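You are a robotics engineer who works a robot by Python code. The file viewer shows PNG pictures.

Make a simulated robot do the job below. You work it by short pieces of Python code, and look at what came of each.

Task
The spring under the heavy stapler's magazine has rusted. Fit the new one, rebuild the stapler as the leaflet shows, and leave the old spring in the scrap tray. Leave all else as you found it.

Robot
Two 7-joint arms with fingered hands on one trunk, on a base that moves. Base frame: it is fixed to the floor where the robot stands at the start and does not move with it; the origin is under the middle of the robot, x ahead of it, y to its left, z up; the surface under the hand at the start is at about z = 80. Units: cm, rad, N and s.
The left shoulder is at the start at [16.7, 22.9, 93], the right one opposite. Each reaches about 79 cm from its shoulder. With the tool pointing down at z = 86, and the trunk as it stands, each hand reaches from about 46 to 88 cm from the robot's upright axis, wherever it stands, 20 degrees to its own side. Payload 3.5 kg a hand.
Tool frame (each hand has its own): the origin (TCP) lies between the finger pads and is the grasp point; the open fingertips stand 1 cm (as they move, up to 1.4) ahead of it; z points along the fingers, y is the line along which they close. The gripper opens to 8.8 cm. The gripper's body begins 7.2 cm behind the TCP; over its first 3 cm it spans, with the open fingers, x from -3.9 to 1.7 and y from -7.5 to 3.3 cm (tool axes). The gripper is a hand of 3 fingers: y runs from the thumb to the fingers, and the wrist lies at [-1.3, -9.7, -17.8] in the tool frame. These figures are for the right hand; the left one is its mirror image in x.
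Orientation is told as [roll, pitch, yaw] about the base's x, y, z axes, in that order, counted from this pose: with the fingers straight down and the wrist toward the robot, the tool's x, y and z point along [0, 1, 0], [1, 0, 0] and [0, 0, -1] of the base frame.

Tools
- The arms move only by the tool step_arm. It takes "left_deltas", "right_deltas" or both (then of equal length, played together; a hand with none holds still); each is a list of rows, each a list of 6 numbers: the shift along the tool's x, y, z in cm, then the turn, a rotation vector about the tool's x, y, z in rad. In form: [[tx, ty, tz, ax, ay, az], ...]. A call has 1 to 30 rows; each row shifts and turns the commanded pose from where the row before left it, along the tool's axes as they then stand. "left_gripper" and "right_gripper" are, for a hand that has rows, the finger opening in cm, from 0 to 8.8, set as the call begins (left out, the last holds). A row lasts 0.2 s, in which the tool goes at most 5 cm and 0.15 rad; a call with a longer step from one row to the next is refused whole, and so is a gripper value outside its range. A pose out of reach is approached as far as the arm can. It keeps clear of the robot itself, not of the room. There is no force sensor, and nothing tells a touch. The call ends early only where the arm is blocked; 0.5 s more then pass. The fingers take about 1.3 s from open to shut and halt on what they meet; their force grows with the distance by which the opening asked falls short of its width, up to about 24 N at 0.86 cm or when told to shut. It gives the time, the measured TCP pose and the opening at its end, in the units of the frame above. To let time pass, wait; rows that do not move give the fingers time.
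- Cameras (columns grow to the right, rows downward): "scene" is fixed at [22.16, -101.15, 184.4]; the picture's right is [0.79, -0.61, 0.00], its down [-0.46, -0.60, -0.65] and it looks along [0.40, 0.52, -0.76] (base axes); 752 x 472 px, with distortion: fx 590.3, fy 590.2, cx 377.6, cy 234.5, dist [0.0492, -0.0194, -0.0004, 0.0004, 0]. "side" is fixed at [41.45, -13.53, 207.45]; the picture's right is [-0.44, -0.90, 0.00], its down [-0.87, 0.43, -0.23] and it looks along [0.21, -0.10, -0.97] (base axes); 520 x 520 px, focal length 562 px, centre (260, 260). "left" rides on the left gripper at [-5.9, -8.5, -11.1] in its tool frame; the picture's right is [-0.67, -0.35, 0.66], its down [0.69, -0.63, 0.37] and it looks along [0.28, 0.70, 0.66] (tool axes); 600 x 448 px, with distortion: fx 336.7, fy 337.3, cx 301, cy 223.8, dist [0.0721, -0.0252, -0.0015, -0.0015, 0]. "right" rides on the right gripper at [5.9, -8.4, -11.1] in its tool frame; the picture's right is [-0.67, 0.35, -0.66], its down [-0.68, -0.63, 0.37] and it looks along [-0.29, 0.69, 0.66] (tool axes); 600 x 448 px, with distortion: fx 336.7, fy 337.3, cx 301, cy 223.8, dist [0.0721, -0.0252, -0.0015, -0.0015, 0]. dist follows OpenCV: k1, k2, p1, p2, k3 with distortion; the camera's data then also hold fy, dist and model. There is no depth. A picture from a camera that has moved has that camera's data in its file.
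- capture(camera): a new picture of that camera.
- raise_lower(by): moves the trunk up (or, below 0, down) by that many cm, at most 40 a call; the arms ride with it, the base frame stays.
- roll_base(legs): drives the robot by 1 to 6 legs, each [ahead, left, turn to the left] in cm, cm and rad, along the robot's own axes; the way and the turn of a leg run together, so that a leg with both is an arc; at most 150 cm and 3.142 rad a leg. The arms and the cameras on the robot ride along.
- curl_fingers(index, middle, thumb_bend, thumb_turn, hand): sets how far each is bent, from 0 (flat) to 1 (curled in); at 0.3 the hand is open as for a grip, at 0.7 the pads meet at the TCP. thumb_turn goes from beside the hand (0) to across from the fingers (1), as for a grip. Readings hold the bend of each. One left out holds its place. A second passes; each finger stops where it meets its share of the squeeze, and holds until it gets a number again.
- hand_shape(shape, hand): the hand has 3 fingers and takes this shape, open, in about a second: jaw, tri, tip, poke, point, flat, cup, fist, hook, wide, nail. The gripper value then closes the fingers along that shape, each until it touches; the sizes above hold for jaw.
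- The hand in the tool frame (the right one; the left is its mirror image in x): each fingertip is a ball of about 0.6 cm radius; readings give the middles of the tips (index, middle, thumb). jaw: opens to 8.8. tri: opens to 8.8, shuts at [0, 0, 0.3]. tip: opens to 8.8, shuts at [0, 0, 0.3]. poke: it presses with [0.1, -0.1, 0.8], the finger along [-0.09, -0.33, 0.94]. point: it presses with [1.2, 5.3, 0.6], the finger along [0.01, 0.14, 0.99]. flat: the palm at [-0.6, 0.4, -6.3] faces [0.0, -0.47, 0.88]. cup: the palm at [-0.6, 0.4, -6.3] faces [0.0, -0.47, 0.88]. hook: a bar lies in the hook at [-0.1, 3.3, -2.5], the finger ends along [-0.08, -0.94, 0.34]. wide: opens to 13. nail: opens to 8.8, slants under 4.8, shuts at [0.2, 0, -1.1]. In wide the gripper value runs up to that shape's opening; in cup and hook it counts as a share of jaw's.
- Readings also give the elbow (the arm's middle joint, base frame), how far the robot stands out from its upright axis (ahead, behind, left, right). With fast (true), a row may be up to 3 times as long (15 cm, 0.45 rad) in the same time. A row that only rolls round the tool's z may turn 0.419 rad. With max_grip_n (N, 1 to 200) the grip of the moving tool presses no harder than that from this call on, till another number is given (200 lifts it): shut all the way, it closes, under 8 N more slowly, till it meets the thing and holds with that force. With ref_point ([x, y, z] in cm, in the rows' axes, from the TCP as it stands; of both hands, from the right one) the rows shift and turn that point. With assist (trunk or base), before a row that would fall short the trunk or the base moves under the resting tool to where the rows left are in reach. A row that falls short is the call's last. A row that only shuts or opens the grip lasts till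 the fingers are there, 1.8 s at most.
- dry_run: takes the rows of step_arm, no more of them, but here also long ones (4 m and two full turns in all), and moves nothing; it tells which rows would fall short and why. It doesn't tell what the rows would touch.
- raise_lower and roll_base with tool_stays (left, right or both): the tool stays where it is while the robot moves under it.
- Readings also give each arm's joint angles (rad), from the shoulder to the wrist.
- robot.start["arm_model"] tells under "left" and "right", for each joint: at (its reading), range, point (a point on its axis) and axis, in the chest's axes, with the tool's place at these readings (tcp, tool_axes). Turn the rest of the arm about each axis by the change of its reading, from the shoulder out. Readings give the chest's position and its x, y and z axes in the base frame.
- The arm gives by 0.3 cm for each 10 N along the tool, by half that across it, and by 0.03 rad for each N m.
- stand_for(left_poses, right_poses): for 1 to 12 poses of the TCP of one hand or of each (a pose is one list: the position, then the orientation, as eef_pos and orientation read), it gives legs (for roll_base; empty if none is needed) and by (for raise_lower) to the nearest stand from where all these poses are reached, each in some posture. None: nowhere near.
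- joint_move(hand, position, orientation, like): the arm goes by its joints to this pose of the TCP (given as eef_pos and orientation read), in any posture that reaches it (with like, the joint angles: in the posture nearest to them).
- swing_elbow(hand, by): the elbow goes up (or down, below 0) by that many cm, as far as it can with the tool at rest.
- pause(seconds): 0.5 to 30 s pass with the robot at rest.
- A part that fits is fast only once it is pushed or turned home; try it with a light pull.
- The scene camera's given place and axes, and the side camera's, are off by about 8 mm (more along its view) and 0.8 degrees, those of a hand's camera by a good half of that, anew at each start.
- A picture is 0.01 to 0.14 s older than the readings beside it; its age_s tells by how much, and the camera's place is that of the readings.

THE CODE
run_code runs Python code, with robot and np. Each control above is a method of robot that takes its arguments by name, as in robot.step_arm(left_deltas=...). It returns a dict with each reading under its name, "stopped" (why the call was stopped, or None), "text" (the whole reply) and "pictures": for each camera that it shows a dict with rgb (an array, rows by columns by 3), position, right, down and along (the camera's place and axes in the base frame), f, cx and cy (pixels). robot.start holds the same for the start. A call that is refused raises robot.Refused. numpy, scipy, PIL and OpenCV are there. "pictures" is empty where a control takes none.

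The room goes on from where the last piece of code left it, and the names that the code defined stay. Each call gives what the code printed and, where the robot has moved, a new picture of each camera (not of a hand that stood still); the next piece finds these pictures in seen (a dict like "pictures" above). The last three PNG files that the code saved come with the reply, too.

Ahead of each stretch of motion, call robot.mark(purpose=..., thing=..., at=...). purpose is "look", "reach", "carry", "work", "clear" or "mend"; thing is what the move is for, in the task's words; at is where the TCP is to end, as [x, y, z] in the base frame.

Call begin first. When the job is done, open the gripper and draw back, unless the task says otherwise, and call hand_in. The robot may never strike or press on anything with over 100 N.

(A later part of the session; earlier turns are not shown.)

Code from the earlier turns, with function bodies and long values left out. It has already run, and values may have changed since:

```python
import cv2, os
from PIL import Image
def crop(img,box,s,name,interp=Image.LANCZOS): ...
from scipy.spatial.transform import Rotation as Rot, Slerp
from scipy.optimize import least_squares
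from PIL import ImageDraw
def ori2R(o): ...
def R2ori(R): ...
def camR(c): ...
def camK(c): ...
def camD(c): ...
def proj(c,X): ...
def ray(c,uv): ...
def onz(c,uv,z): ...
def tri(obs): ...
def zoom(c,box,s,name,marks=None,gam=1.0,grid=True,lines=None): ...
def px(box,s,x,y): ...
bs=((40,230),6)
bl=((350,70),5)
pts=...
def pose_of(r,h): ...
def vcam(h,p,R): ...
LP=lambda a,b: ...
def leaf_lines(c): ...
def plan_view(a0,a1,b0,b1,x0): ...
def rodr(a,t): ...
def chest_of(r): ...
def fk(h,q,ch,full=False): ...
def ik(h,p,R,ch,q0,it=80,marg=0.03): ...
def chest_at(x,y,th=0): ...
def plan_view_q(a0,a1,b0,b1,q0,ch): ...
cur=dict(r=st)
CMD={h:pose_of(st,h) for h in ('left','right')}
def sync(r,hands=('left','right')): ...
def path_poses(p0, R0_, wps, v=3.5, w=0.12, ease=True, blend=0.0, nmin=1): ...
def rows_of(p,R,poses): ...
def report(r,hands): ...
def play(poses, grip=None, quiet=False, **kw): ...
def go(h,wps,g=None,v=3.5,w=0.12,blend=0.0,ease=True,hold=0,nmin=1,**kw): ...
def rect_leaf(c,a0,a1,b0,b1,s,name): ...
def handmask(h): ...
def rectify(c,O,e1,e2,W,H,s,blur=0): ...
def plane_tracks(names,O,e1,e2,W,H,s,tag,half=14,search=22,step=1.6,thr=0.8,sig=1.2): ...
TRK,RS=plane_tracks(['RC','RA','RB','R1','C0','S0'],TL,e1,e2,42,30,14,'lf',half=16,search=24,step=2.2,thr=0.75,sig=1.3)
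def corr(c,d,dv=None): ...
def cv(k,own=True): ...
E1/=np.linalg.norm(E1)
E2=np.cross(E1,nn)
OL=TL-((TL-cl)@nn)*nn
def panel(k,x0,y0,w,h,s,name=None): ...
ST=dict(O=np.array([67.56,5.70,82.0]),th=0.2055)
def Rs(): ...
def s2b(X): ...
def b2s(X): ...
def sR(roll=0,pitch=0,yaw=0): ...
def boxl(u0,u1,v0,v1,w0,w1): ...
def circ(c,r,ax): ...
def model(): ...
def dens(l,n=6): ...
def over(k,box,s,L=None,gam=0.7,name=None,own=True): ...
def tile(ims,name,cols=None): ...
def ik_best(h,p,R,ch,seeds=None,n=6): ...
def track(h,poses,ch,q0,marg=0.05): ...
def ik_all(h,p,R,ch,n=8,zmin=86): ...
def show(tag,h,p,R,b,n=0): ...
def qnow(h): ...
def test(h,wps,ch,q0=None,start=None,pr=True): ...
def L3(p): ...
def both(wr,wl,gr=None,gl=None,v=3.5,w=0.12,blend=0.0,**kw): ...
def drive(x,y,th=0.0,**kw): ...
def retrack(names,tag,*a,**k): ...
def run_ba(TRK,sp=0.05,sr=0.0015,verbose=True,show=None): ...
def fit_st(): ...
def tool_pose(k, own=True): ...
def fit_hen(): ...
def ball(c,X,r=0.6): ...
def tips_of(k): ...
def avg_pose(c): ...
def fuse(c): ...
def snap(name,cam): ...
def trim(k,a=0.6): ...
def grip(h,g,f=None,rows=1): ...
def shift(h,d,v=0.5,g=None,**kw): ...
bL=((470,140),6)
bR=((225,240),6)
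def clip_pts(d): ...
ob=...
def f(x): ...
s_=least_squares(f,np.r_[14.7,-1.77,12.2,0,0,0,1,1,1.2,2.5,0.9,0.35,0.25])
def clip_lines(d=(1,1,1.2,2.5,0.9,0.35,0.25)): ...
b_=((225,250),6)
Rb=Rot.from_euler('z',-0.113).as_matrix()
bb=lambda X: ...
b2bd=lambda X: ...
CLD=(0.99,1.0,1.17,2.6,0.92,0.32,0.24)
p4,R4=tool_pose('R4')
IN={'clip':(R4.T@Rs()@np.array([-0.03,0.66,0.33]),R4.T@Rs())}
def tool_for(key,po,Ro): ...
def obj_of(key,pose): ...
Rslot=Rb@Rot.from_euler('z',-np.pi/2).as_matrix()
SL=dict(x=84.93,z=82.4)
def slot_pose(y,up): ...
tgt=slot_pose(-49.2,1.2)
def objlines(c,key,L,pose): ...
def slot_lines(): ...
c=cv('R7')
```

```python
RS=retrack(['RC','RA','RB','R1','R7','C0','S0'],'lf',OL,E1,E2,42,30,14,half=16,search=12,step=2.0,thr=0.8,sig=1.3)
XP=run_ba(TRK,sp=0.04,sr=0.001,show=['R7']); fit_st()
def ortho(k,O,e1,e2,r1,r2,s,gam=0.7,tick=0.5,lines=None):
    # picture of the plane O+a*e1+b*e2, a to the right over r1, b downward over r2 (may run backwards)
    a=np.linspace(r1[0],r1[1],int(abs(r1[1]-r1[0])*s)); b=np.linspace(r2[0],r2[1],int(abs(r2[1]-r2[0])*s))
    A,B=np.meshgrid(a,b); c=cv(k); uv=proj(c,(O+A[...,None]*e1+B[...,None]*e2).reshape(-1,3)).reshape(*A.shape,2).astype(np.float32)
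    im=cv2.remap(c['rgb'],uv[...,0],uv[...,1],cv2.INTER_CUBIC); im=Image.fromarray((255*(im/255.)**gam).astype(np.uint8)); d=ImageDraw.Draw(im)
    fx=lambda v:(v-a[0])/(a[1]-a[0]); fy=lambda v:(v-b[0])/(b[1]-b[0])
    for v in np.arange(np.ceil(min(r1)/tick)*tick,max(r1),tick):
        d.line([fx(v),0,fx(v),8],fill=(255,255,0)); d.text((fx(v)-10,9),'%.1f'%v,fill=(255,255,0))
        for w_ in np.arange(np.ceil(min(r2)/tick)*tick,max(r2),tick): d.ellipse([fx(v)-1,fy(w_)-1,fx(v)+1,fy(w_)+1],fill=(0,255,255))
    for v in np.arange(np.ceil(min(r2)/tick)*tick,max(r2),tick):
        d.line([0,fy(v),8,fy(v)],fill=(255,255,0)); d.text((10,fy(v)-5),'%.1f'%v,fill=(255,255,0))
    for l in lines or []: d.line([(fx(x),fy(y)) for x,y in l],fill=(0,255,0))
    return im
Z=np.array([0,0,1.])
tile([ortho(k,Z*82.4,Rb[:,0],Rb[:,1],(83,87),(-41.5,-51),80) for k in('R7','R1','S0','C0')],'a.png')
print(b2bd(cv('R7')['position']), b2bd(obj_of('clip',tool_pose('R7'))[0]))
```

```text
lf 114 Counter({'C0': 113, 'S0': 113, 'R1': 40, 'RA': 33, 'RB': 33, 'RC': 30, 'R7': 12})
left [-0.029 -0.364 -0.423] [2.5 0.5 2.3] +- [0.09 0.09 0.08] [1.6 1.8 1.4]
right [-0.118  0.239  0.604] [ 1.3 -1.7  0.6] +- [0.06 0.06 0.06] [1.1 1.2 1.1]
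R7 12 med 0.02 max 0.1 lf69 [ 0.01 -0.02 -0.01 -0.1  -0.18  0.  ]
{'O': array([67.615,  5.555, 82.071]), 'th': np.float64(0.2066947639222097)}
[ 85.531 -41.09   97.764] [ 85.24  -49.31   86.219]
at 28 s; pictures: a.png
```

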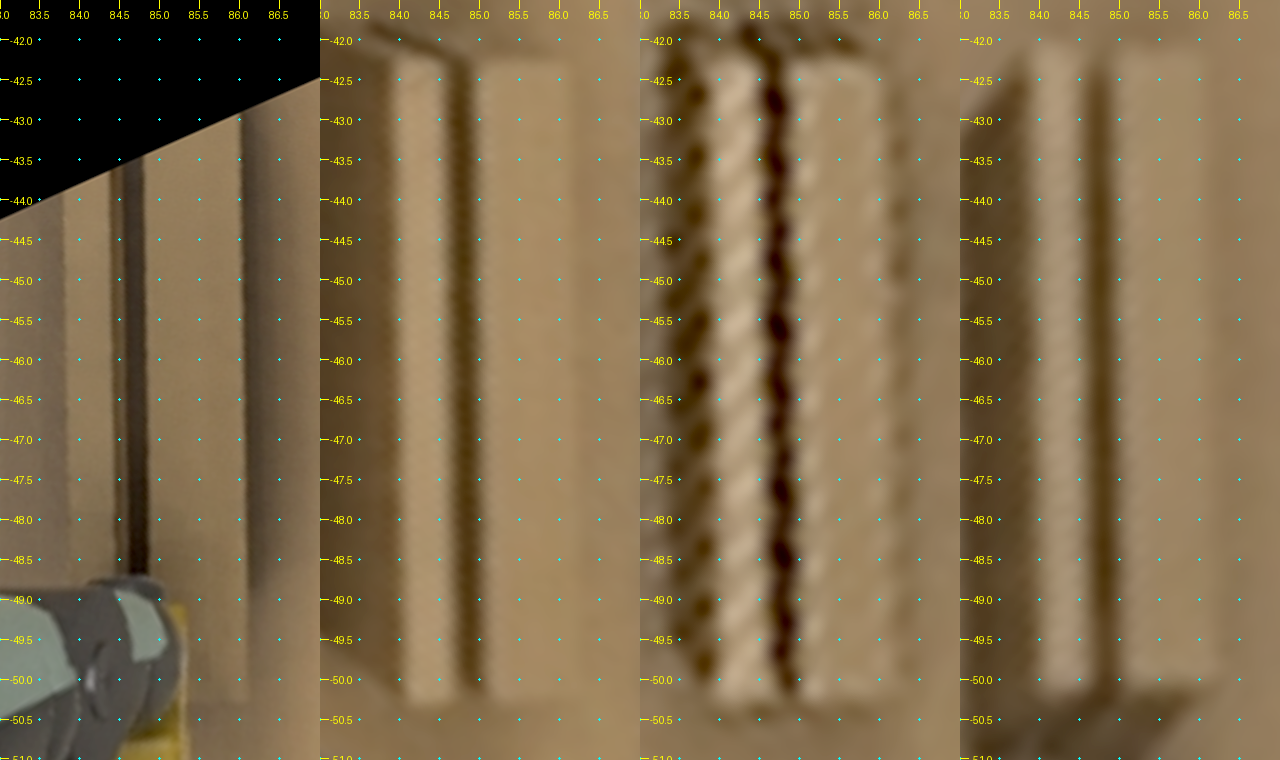

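```python
trim('R7',0.7)
Rslot=Rb@Rot.from_euler('z',-np.pi/2+0.015).as_matrix()
SL.update(z=82.6)
def slot_x(y): return 84.66-0.015*(y+48.5)
def slot_pose(y,up,dx=0): return tool_for('clip',bb([slot_x(y)+0.09+dx,y,SL['z']+2.6+up]),Rslot)
r=go('right',[slot_pose(-49.2,0.25)],v=0.4)
snap('R8','right'); c=cv('R8')
print(b2bd(obj_of('clip',tool_pose('R8'))[0]),slot_x(-49.2))
tile([zoom(c,(230,240,320,360),7,None,gam=0.7),zoom(c,(230,240,320,360),7,None,gam=0.7,lines=objlines(c,'clip',clip_lines(CLD),tool_pose('R8'))),ortho('R8',Z*82.6,Rb[:,0],Rb[:,1],(83,87),(-43,-51),105)],'a.png')
```

```text
trim right [ 0.18 -0.13  0.02] [-0.4 -5.6  5.1]
right p [ 77.93 -58.43  85.06] o [ 0.396  0.004 -1.665] gap 1.4 err [-0.082 -0.021 -0.06 ] [ 0.003  0.    -0.001] q [ 2.023  1.677 -1.436  1.518 -2.658  1.883 -1.653]
[ 84.765 -49.266  85.395] 84.67049999999999
at 30 s; pictures: scene, right, side, a.png
```

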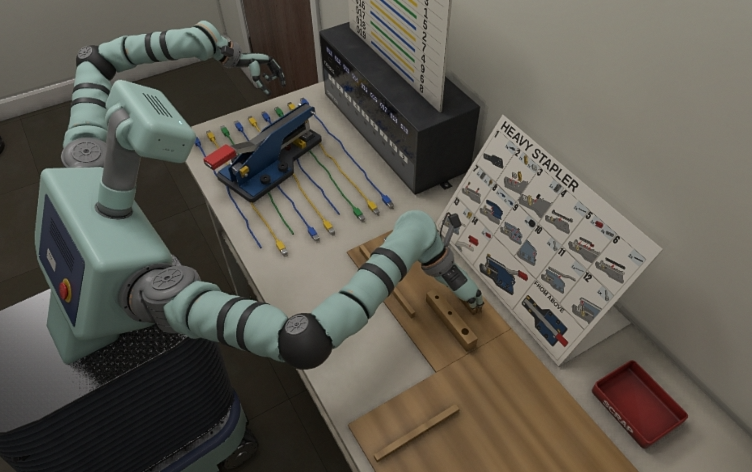

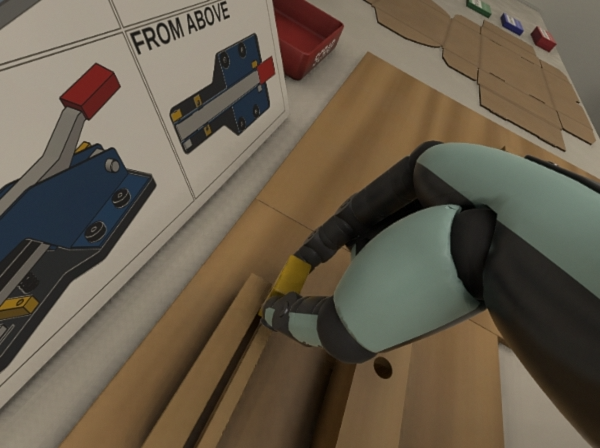

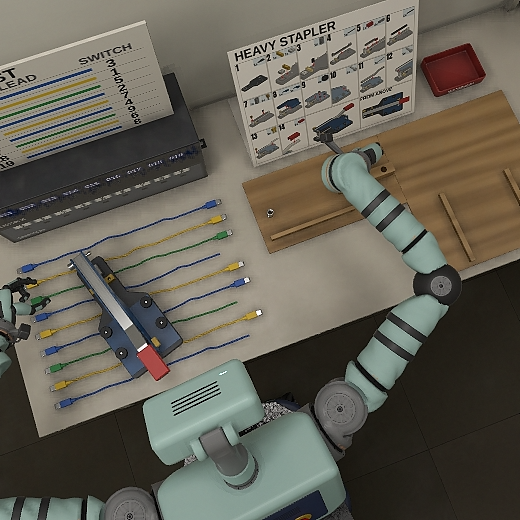

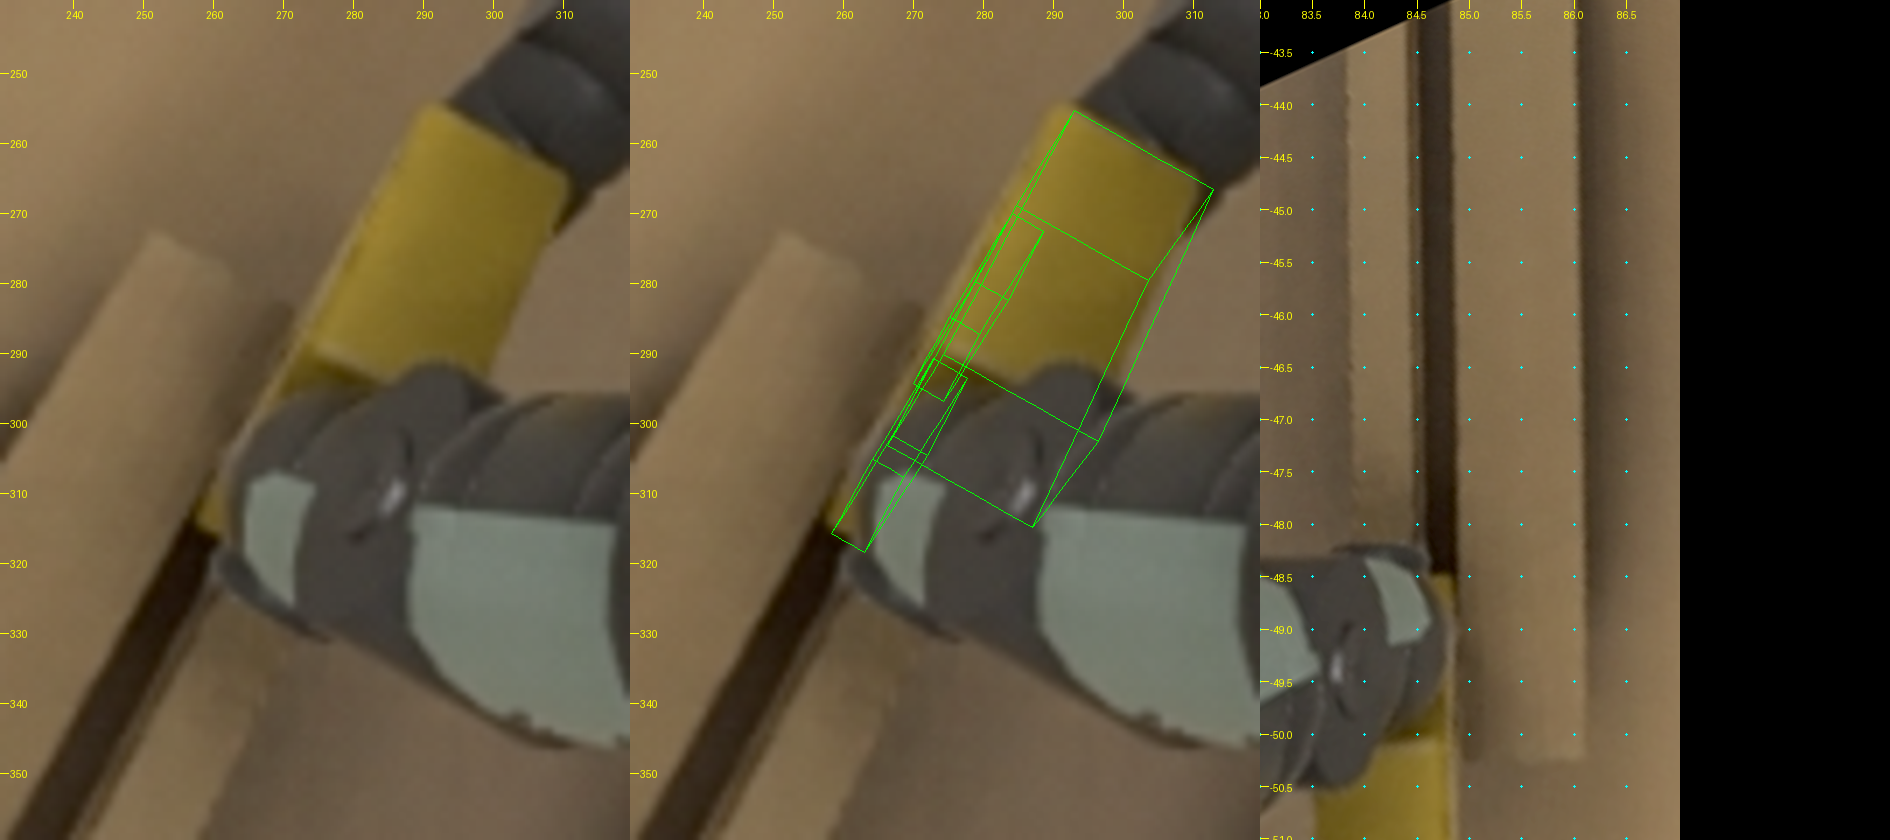

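```python
t,M=IN['clip']; IN['clip']=(t+M@np.array([0,0.07,0.02]),M)
r=shift('right',bb([-0.03,0,-1.58]),v=0.35)
snap('R9','right'); c=cv('R9'); print(b2bd(obj_of('clip',tool_pose('R9'))[0]))
tile([zoom(c,(230,240,320,360),5,None,gam=0.7,lines=objlines(c,'clip',clip_lines(CLD),tool_pose('R9'))[:2]),zoom(cv('C0') | {'rgb':robot.capture(camera='scene')['pictures']['scene']['rgb']},(445,275,505,335),10,None,gam=0.7)],'a.png')
```

```text
right p [ 77.96 -58.24  83.88] o [ 0.4    0.005 -1.665] gap 1.39 err [-0.023  0.166  0.34 ] [ 0.003 -0.004 -0.002] q [ 1.99   1.679 -1.435  1.534 -2.649  1.848 -1.609]
[ 84.824 -49.096  84.246]
at 32 s; pictures: scene, right, side, a.png
```

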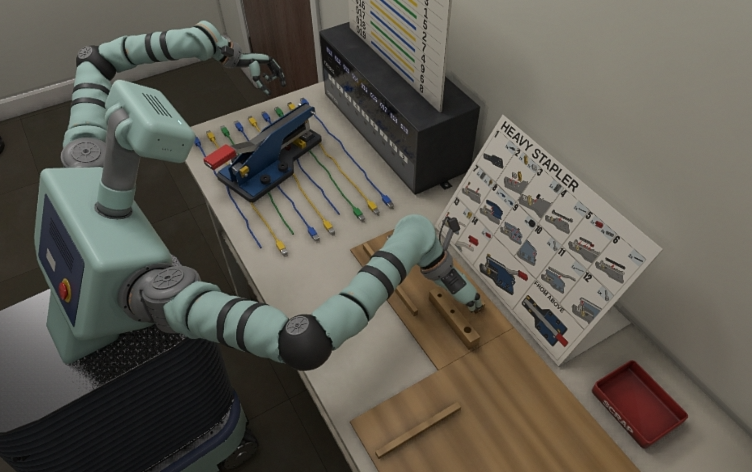

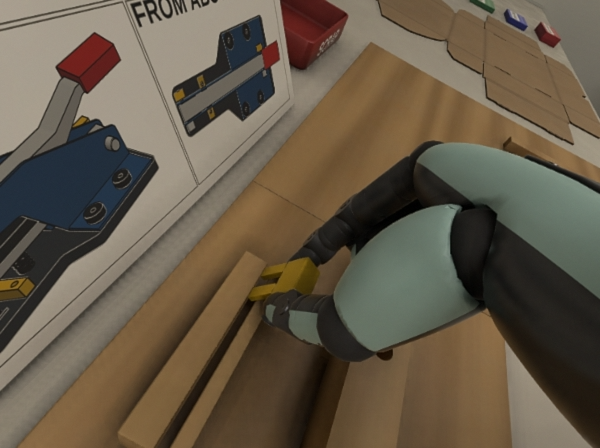

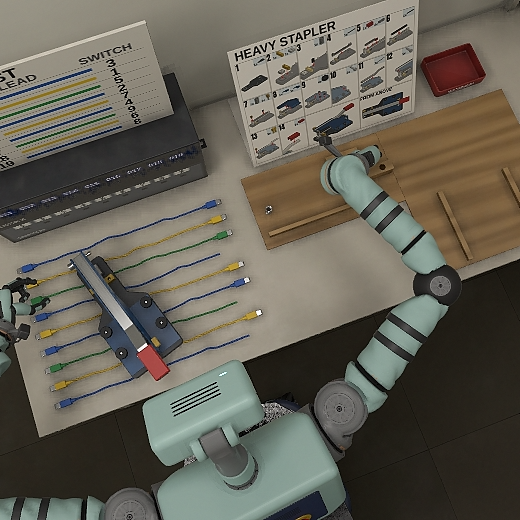

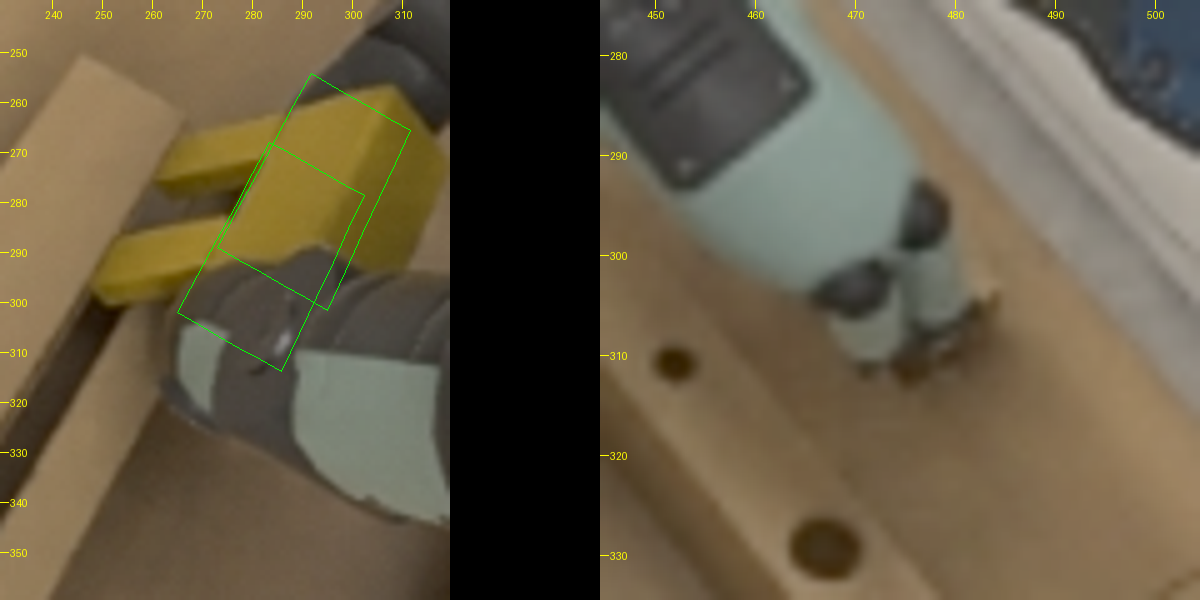

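```python
snap('S9','side'); snap('C9','scene')
tile([zoom(cv('R9'),(105,235,335,448),4.6,None,gam=0.6),zoom(cv('C0'),(440,270,495,325),12,None,gam=0.7)],'a.png')
print(cur['r']['right_fingertips'])
```

```text
[[0.12, 1.14, 0.3], [-0.75, -0.18, -4.89], [0.09, -1.28, 0.21]]
at 32 s; pictures: none, as the robot has not moved
```

View /workdir/runs/start0/a.png

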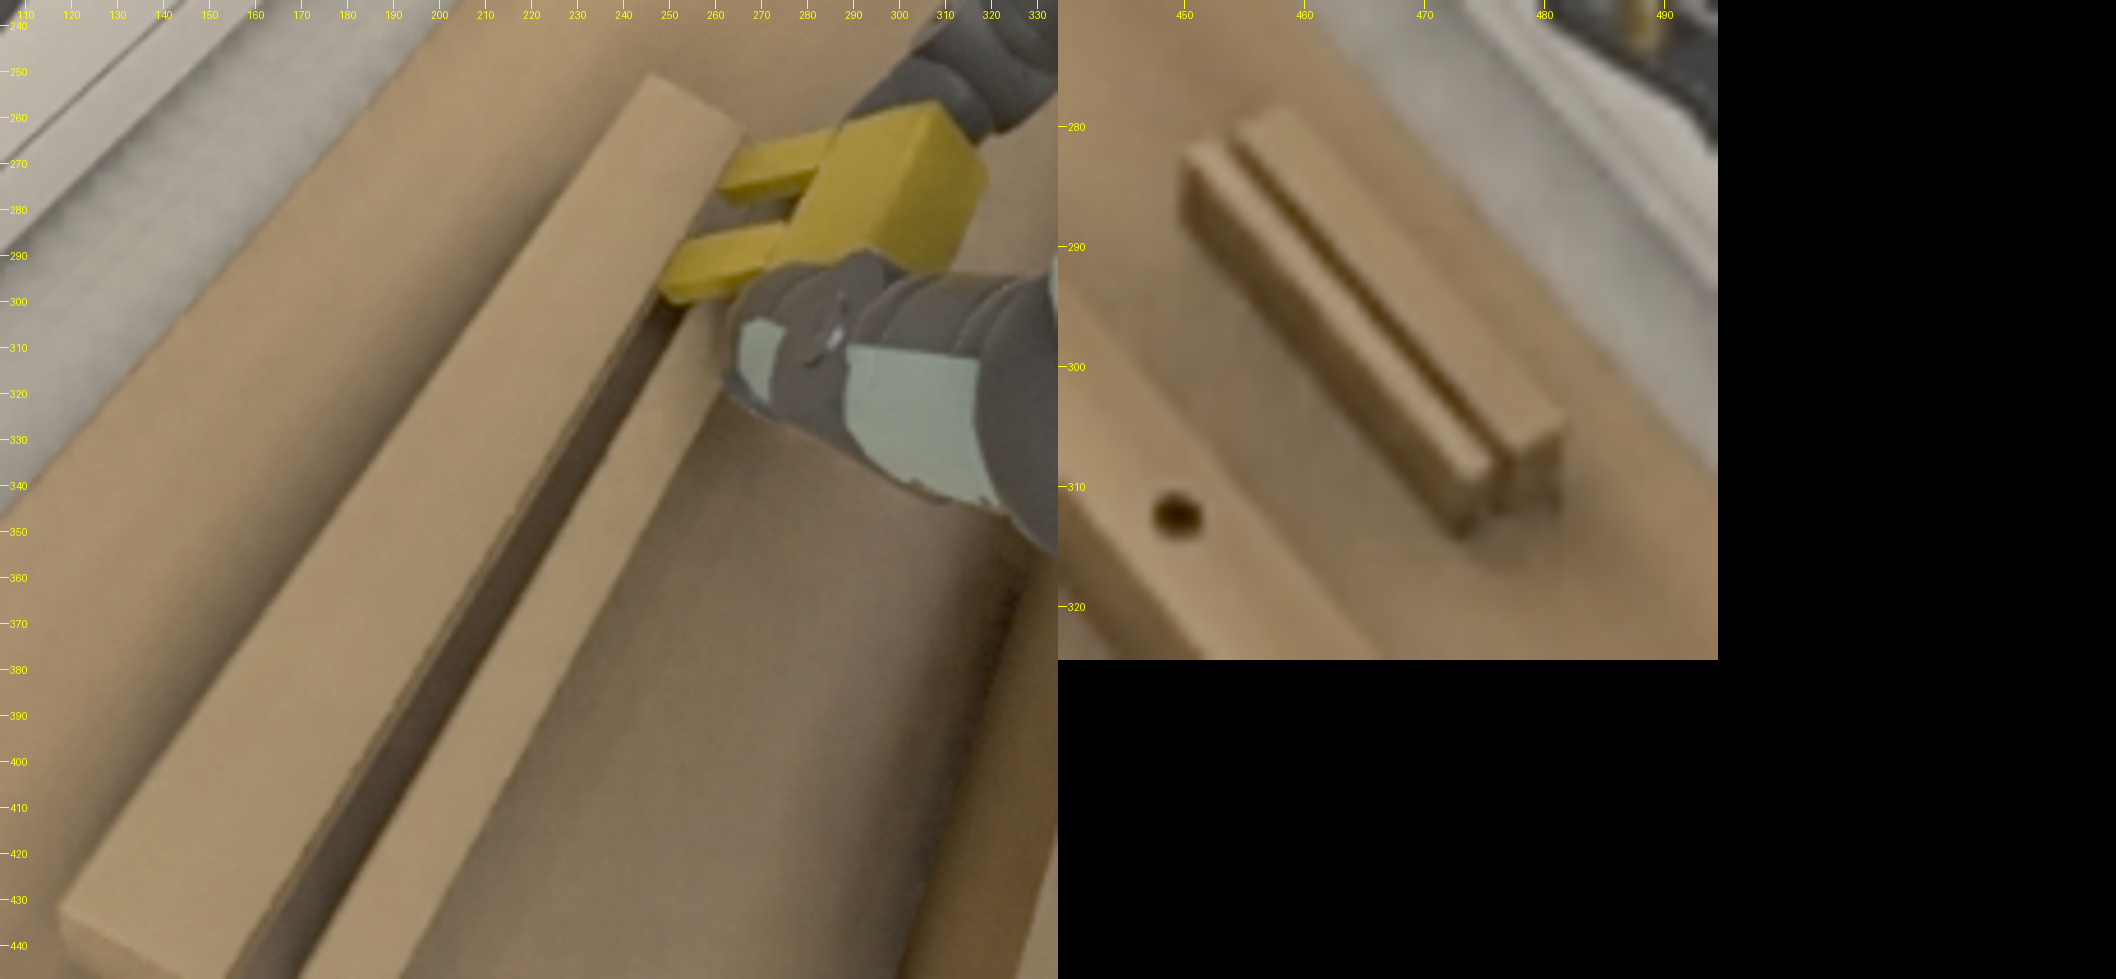

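```python
b_=((105,235),4.6); c=cv('R9'); p9,R9=tool_pose('R9')
Q=clip_pts(CLD)
ob=dict(FL=(937,100),FR=(988,175),bFL=(841,127),f1=(741,147),f2=(718,185),r1=(683,238),r2=(659,279),r3=(672,305))
po,Ro=obj_of('clip',(p9,R9)); piv=np.array([0,-0.5,-0.55])
def mk(x):
    Rm=Ro@Rot.from_rotvec(x[3:6]).as_matrix(); return po+Ro@(piv+x[:3])-Rm@piv,Rm
def f(x):
    p,Rm=mk(x); return np.concatenate([proj(c,p+Rm@np.array(Q[k]))[0]-px(*b_,*v) for k,v in ob.items()]+[x[:3]/0.15,x[4:]/0.1])
s_=least_squares(f,[0,0,0,0.6,0,0]); print(s_.x,s_.fun.round(1))
p,Rm=mk(s_.x); IN['clip_t']=(R9.T@(p-p9),R9.T@Rm)
for k in('f1','r2','r3'): print(k,b2bd(p+Rm@np.array(Q[k])))
for z in (82.6,):
    for nm,xy in dict(farOutB=(651,71),farInB=(747,128),farOutA=(60,905),farInA=(222,975),nearInA=(298,975),nearOutA=(400,975),nearInM=(690,308)).items(): print(nm,b2bd(onz(c,px(*b_,*xy),z)))
print('tips',b2bd(tips_of('R9')))
```

```text
[ 0.145 -0.248  0.029  0.57  -0.027 -0.017] [-0.6  0.4  0.3  0.   0.7 -1.3  0.3 -0.  -0.5  0.9  0.5 -0.2 -0.8  1.1 -0.4 -0.9  1.  -1.7  0.2 -0.3 -0.2]
f1 [ 85.604 -50.21   82.288]
r2 [ 85.621 -48.371  82.255]
r3 [ 85.42  -48.371  82.125]
farOutB [ 86.802 -50.24   82.6  ]
farInB [ 85.652 -50.224  82.6  ]
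farOutA [ 86.757 -42.246  82.6  ]
farInA [ 85.618 -42.347  82.6  ]
nearInA [ 85.188 -42.542  82.6  ]
nearOutA [ 84.591 -42.813  82.6  ]
nearInM [ 85.212 -48.149  82.6  ]
tips [[ 84.345 -50.269  83.659]
 [ 81.5   -49.023  88.107]
 [ 84.236 -47.851  83.741]]
at 32 s; pictures: none, as the robot has not moved
```

```python
def clip_fit_show(k,key='clip'):
    c=cv(k); return zoom(c,(230,240,330,350),5,None,gam=0.7,lines=objlines(c,key,clip_lines(CLD),tool_pose(k))[:2])
robot.mark(purpose='mend',thing="the stapler's front clip",at=L3(CMD['right'][0]+bb([0.9,0,0.45])))
r=shift('right',[0,0,0.45],v=0.25,max_grip_n=6); snap('R10','right'); print(r['right_fingertips'])
r=shift('right',bb([0.5,0,0.0]),v=0.15); snap('R11','right')
for k in('R10','R11'): print(b2bd(tips_of(k)[[0,2]]).mean(0), b2bd(onz(cv(k),(246,250),82.6)))
tile([clip_fit_show('R10'),clip_fit_show('R11'),ortho('R11',Z*82.6,Rb[:,0],Rb[:,1],(84,88),(-45,-51),90)],'a.png')
```

```text
right p [ 77.99 -58.34  84.12] o [ 0.396  0.005 -1.666] gap 1.42 err [0.007 0.066 0.13 ] [ 0.004 -0.    -0.002] q [ 1.995  1.679 -1.433  1.531 -2.651  1.857 -1.62 ]
[[0.12, 1.14, 0.3], [-0.69, -0.2, -5.0], [0.14, -1.37, 0.21]]
right p [ 78.46 -58.38  83.99] o [ 0.395  0.005 -1.666] gap 1.65 err [-0.019  0.082  0.   ] [ 0.004  0.001 -0.002] q [ 1.997  1.663 -1.433  1.506 -2.651  1.854 -1.627]
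[ 84.34  -49.129  83.952] [ 86.856 -50.514  82.6  ]
[ 84.594 -49.124  83.792] [ 87.233 -50.443  82.6  ]
at 34 s; pictures: scene, right, side, a.png
```

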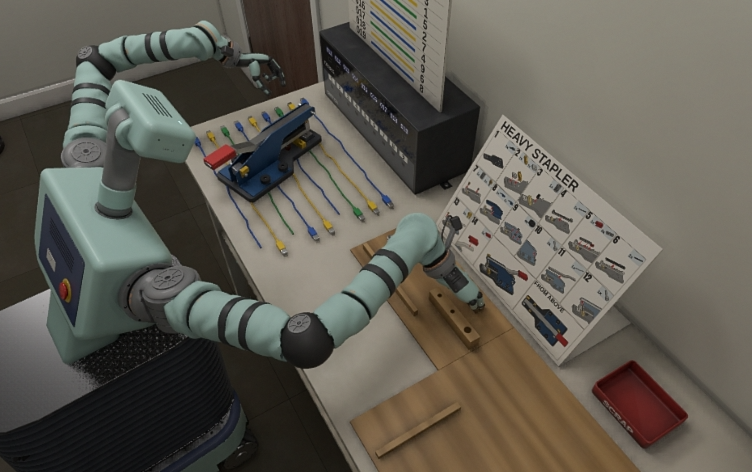

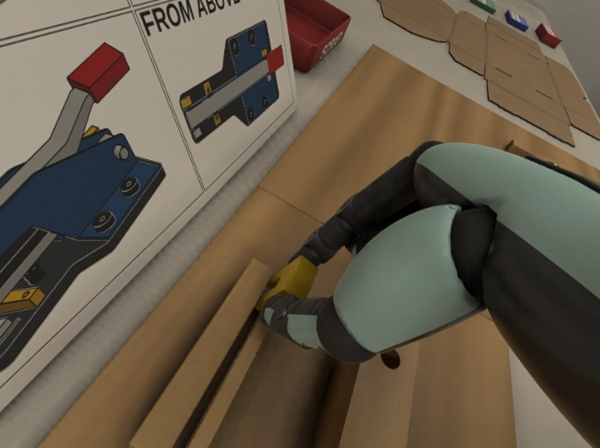

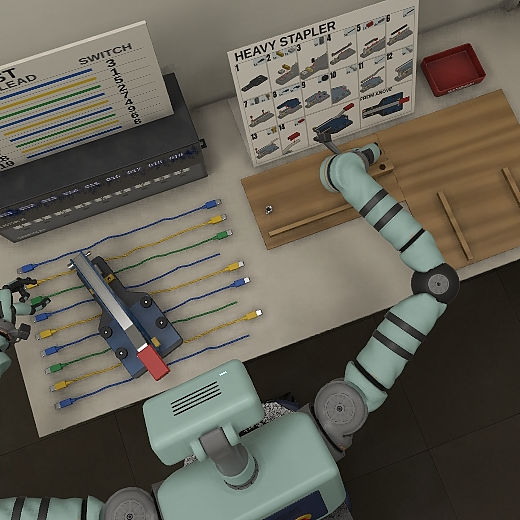

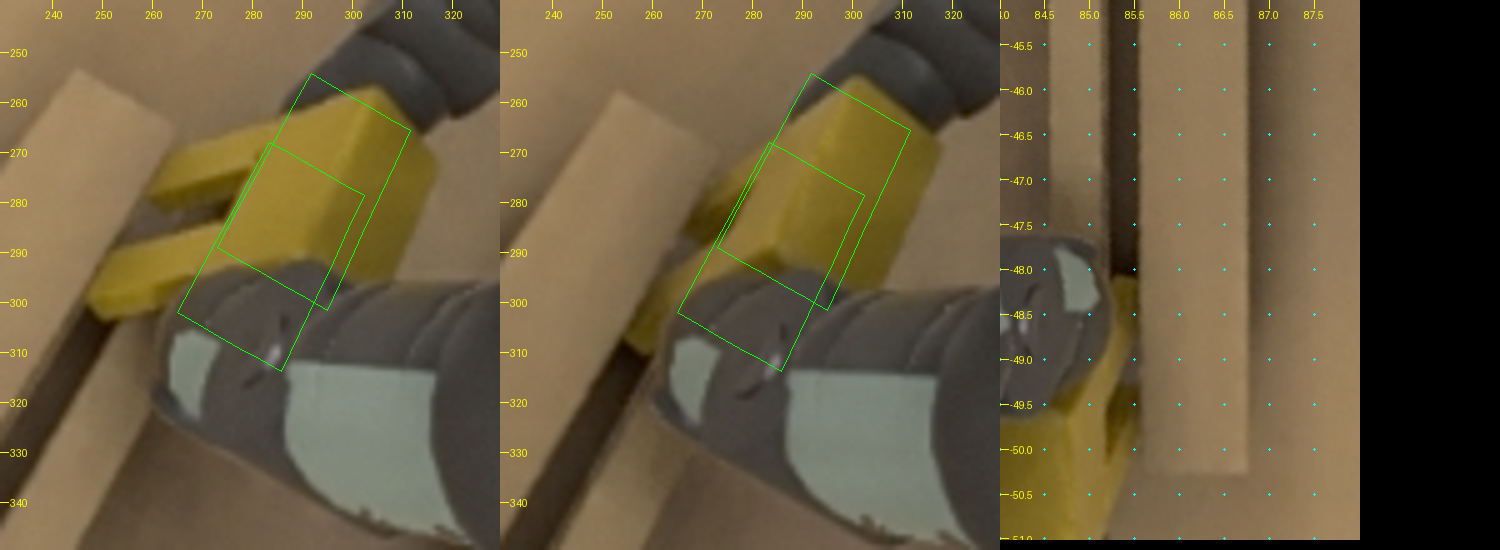

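```python
r=go('right',[(CMD['right'][0]+bb([0.4,0,-0.02]),CMD['right'][1]),(CMD['right'][0]+bb([0.42,0,-0.3]),CMD['right'][1])],v=0.15); snap('R12','right')
print(b2bd(tips_of('R12')[[0,2]]), b2bd(obj_of('clip',tool_pose('R12'))[0]))
tile([clip_fit_show('R12'),ortho('R12',Z*82.6,Rb[:,0],Rb[:,1],(84,88),(-45,-51),90)],'a.png')
```

```text
right p [ 78.93 -58.51  83.77] o [ 0.395  0.005 -1.666] gap 1.65 err [ 0.033 -0.001  0.08 ] [ 0.004  0.001 -0.002] q [ 1.99   1.648 -1.433  1.487 -2.648  1.843 -1.623]
[[ 85.061 -50.416  83.412]
 [ 85.054 -47.777  83.615]] [ 85.713 -49.181  84.111]
at 35 s; pictures: scene, right, side, a.png
```

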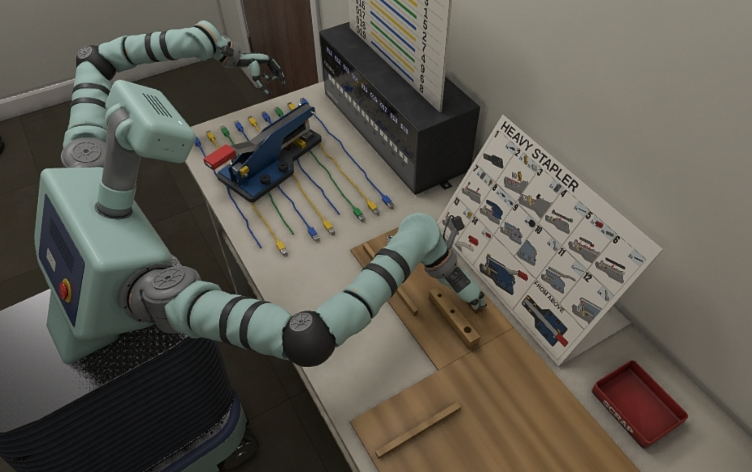

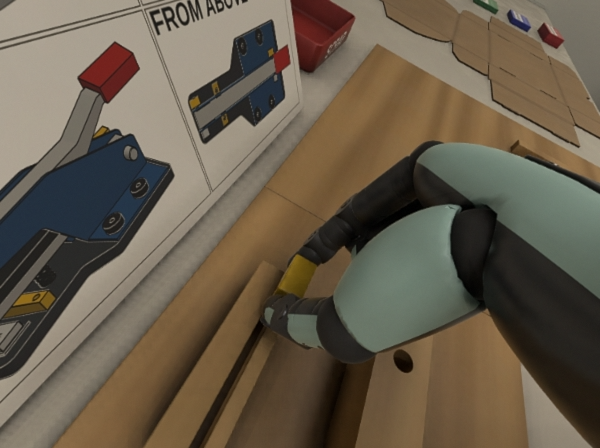

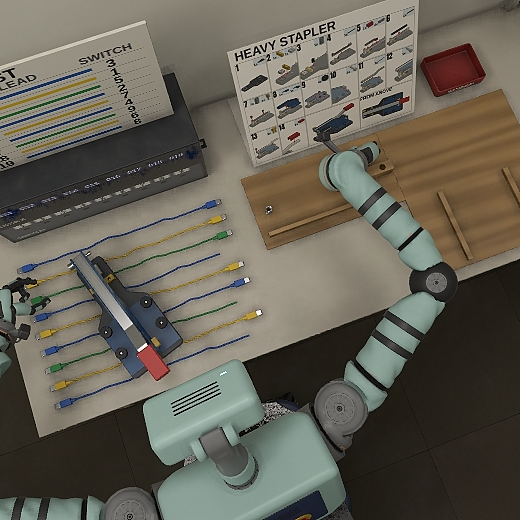

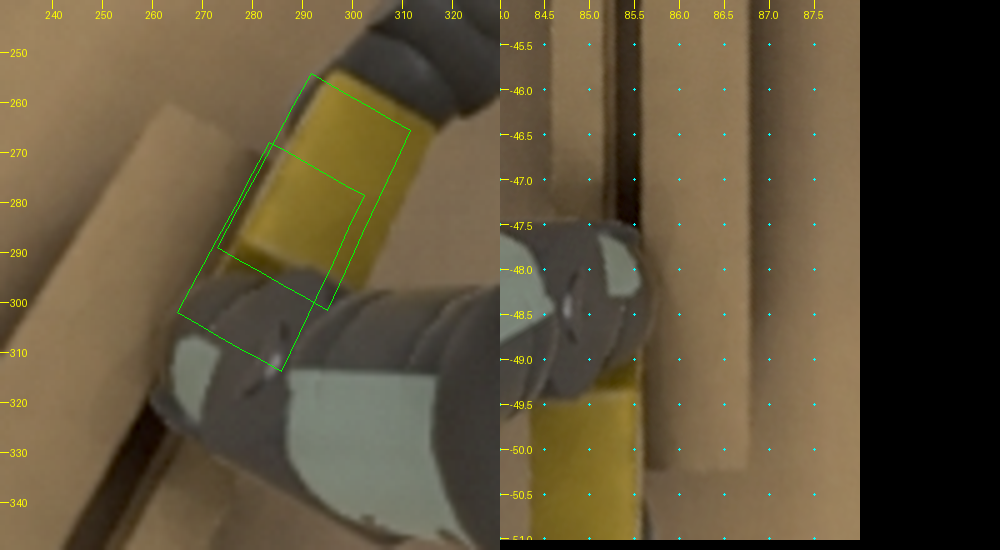

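```python
r=shift('right',[0,0,-0.2],v=0.2); snap('R13','right'); PARK={'clipF':CMD['right']}
robot.mark(purpose='clear',thing="the stapler's front clip",at=L3(CMD['right'][0]-CMD['right'][1][:,2]*4))
r=grip('right',3.0,20)
r=shift('right',-CMD['right'][1][:,2]*3.5,v=1.5); snap('R14','right'); snap('C14','scene'); snap('S14','side')
tile([zoom(cv('R14'),(190,260,310,380),5,None,gam=0.7),zoom(cv('C14'),(450,270,510,330),10,None,gam=0.7)],'a.png')
```

```text
right p [ 78.79 -58.43  83.66] o [ 0.396  0.005 -1.666] gap 1.65 err [-0.107  0.079  0.17 ] [ 0.004 -0.    -0.002] q [ 1.986  1.649 -1.433  1.489 -2.646  1.838 -1.62 ]
right p [ 78.89 -58.57  83.66] o [ 0.399  0.008 -1.666] gap 3.23 err [-0.007 -0.061  0.17 ] [ 0.006 -0.003 -0.003] q [ 1.984  1.649 -1.431  1.487 -2.646  1.836 -1.618]
tips [[0.06, 2.12, 0.32], [-0.71, -0.31, -4.11], [0.07, -2.42, 0.2]]
right p [ 77.4  -58.35  86.73] o [ 0.397  0.004 -1.665] gap 2.98 err [-0.151  0.039  0.011] [ 0.003 -0.001 -0.002] q [ 2.056  1.688 -1.424  1.522 -2.677  1.932 -1.705]
at 38 s; pictures: scene, right, side, a.png
```

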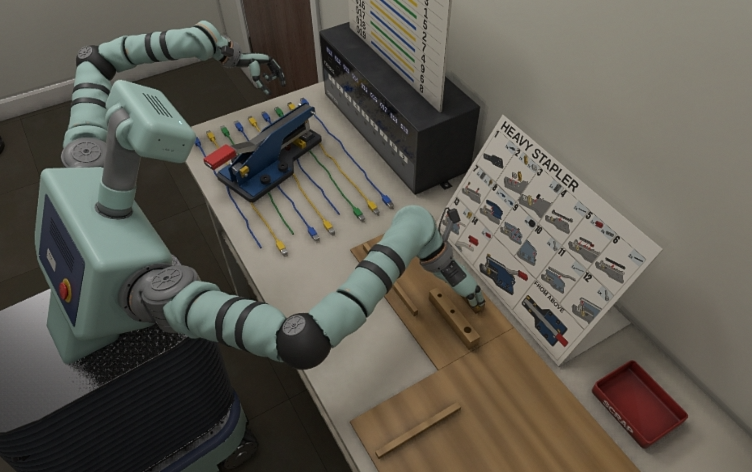

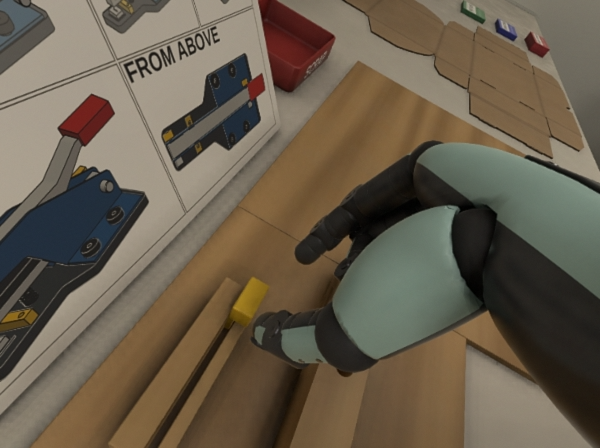

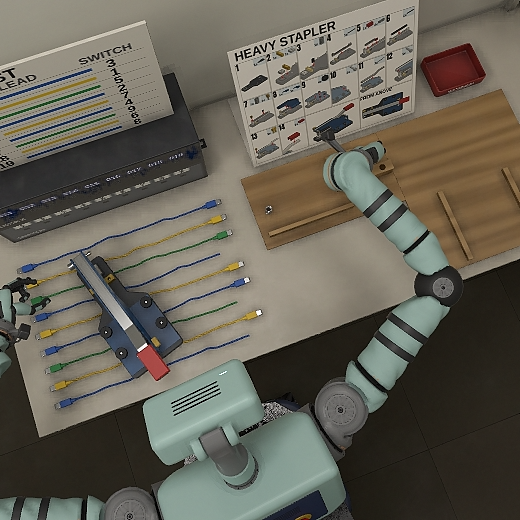

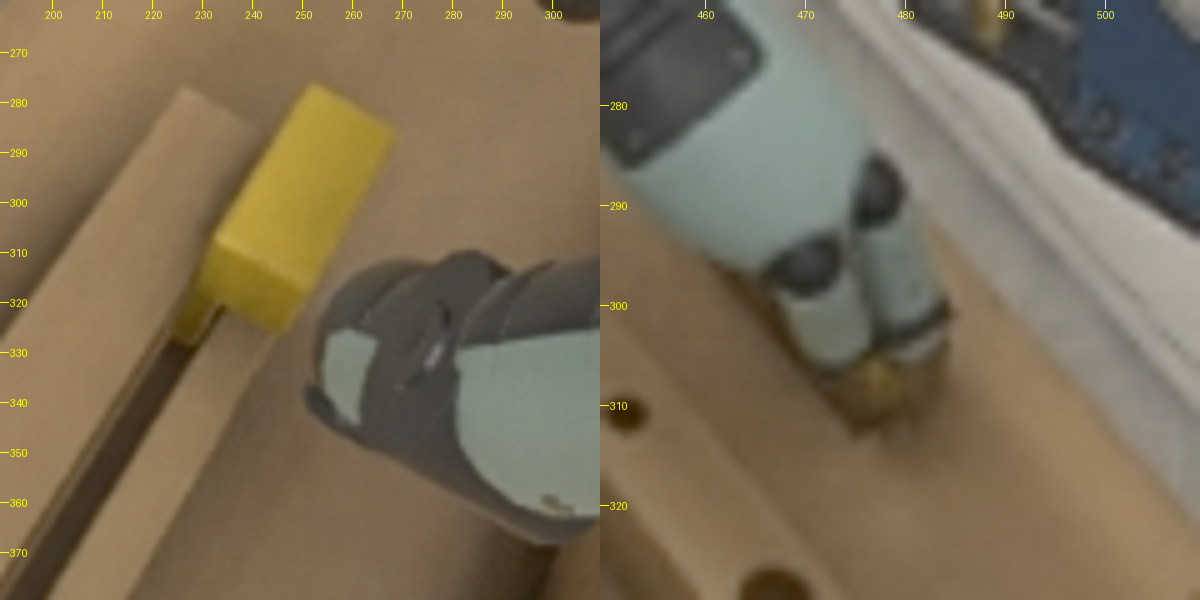

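```python
for nm,a,b in [('gripFL',(582,745),(887,545)),('gripFR',(662,688),(1018,393)),('bend1L',(510,600),(655,482)),('bend1R',(557,562),(722,388)),('bend2L',(583,718),(868,530)),('bend2R',(640,678),(955,418))]:
    X,e=tri([(cv('S0'),px(*bs,*a)),(cv('L0'),px(*bl,*b))]); print(nm,b2s(X))
    if nm=='gripFL': zg=X[2]
print(b2s(onz(cv('S0'),px(*bs,700,905),zg)),b2s(onz(cv('S0'),px(*bs,780,848),zg)))
def fit_obj(obs,Q,p0,R0_,sp=0.5,sr=(0.1,0.1,0.1),pr=True):
    def mk(x): return p0+x[:3],R0_@Rot.from_rotvec(x[3:]).as_matrix()
    def f(x):
        p,Rm=mk(x); return np.concatenate([(proj(cv(k),p+Rm@np.array(Q[n_]))[0]-uv)/0.6 for k,n_,uv in obs]+[x[:3]/sp,x[3:]/np.array(sr)])
    s_=least_squares(f,np.zeros(6))
    if pr: print('fit',s_.x,'res',np.abs(s_.fun[:-6]).max()*0.6,'sd',np.sqrt(np.diag(np.linalg.inv(s_.jac.T@s_.jac))).round(3))
    return mk(s_.x)
QC=clip_pts(CLD); QC.update(bRL=(-0.99,0,-1.17),bRR=(-0.99,-1,-1.17))
b_=((190,260),5)
pF=fit_obj([('R14',k,px(*b_,*v)) for k,v in dict(FL=(315,80),FR=(399,131),RR=(308,281),RL=(217,233),bRR=(280,334),bRL=(192,289),r2=(168,338),r3=(190,349)).items()],QC,bb([85.55,-49.2,83.85]),Rslot); print(b2bd(pF[0]))
Rclip=sR(0.4,0,0)
pclipR=s2b((-9.1,-2.33,4.97))
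robot.mark(purpose='reach',thing="the stapler's rear clip",at=L3(pclipR))
r=go('right',[(np.array([74,-44,94.]),ori2R([0.4,0,-1.3])),(np.array([63,-14,94.]),ori2R([0.4,0,-0.1])),(pclipR-Rclip[:,2]*3.5+s2b((0,-0.5,0))-ST['O'],Rclip)],blend=1.5,w=0.11,g=3.2)
snap('R15','right'); snap('C15','scene'); snap('S15','side')
def clipR_model(u=-9.1,v=-1.75,w=5.26): return [np.array(l)+[u,v,w] for l in clip_lines(CLD)]
tile([over('R15',(170,230,330,400),5.5,L=clipR_model()+model()[:6]),zoom(cv('C15'),(455,285,495,325),14,None,gam=0.7,lines=[proj(cv('C15'),dens(l)@pF[1].T+pF[0]) for l in clip_lines(CLD)[:2]])],'a.png')
```

```text
gripFL [-9.759  1.581 10.908]
gripFR [-9.834 -1.596 10.995]
bend1L [-3.619  1.035  7.899]
bend1R [-3.738 -1.109  8.411]
bend2L [-8.891  1.145 10.011]
bend2R [-8.967 -1.133 10.364]
[-16.378   1.629  10.908] [-16.535  -1.551  10.908]
fit [-0.059 -0.307 -0.256 -0.009  0.025 -0.014] res 0.7639557730650495 sd [0.015 0.077 0.147 0.011 0.012 0.013]
[ 85.526 -49.511  83.594]
right p [59.5  -0.3  90.22] o [0.401 0.    0.203] gap 3.13 err [-0.069  0.116 -0.044] [ 0.001  0.    -0.004] q [ 2.313  1.    -1.127  2.244 -2.218  1.585 -1.799]
at 44 s; pictures: scene, right, side, a.png
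```

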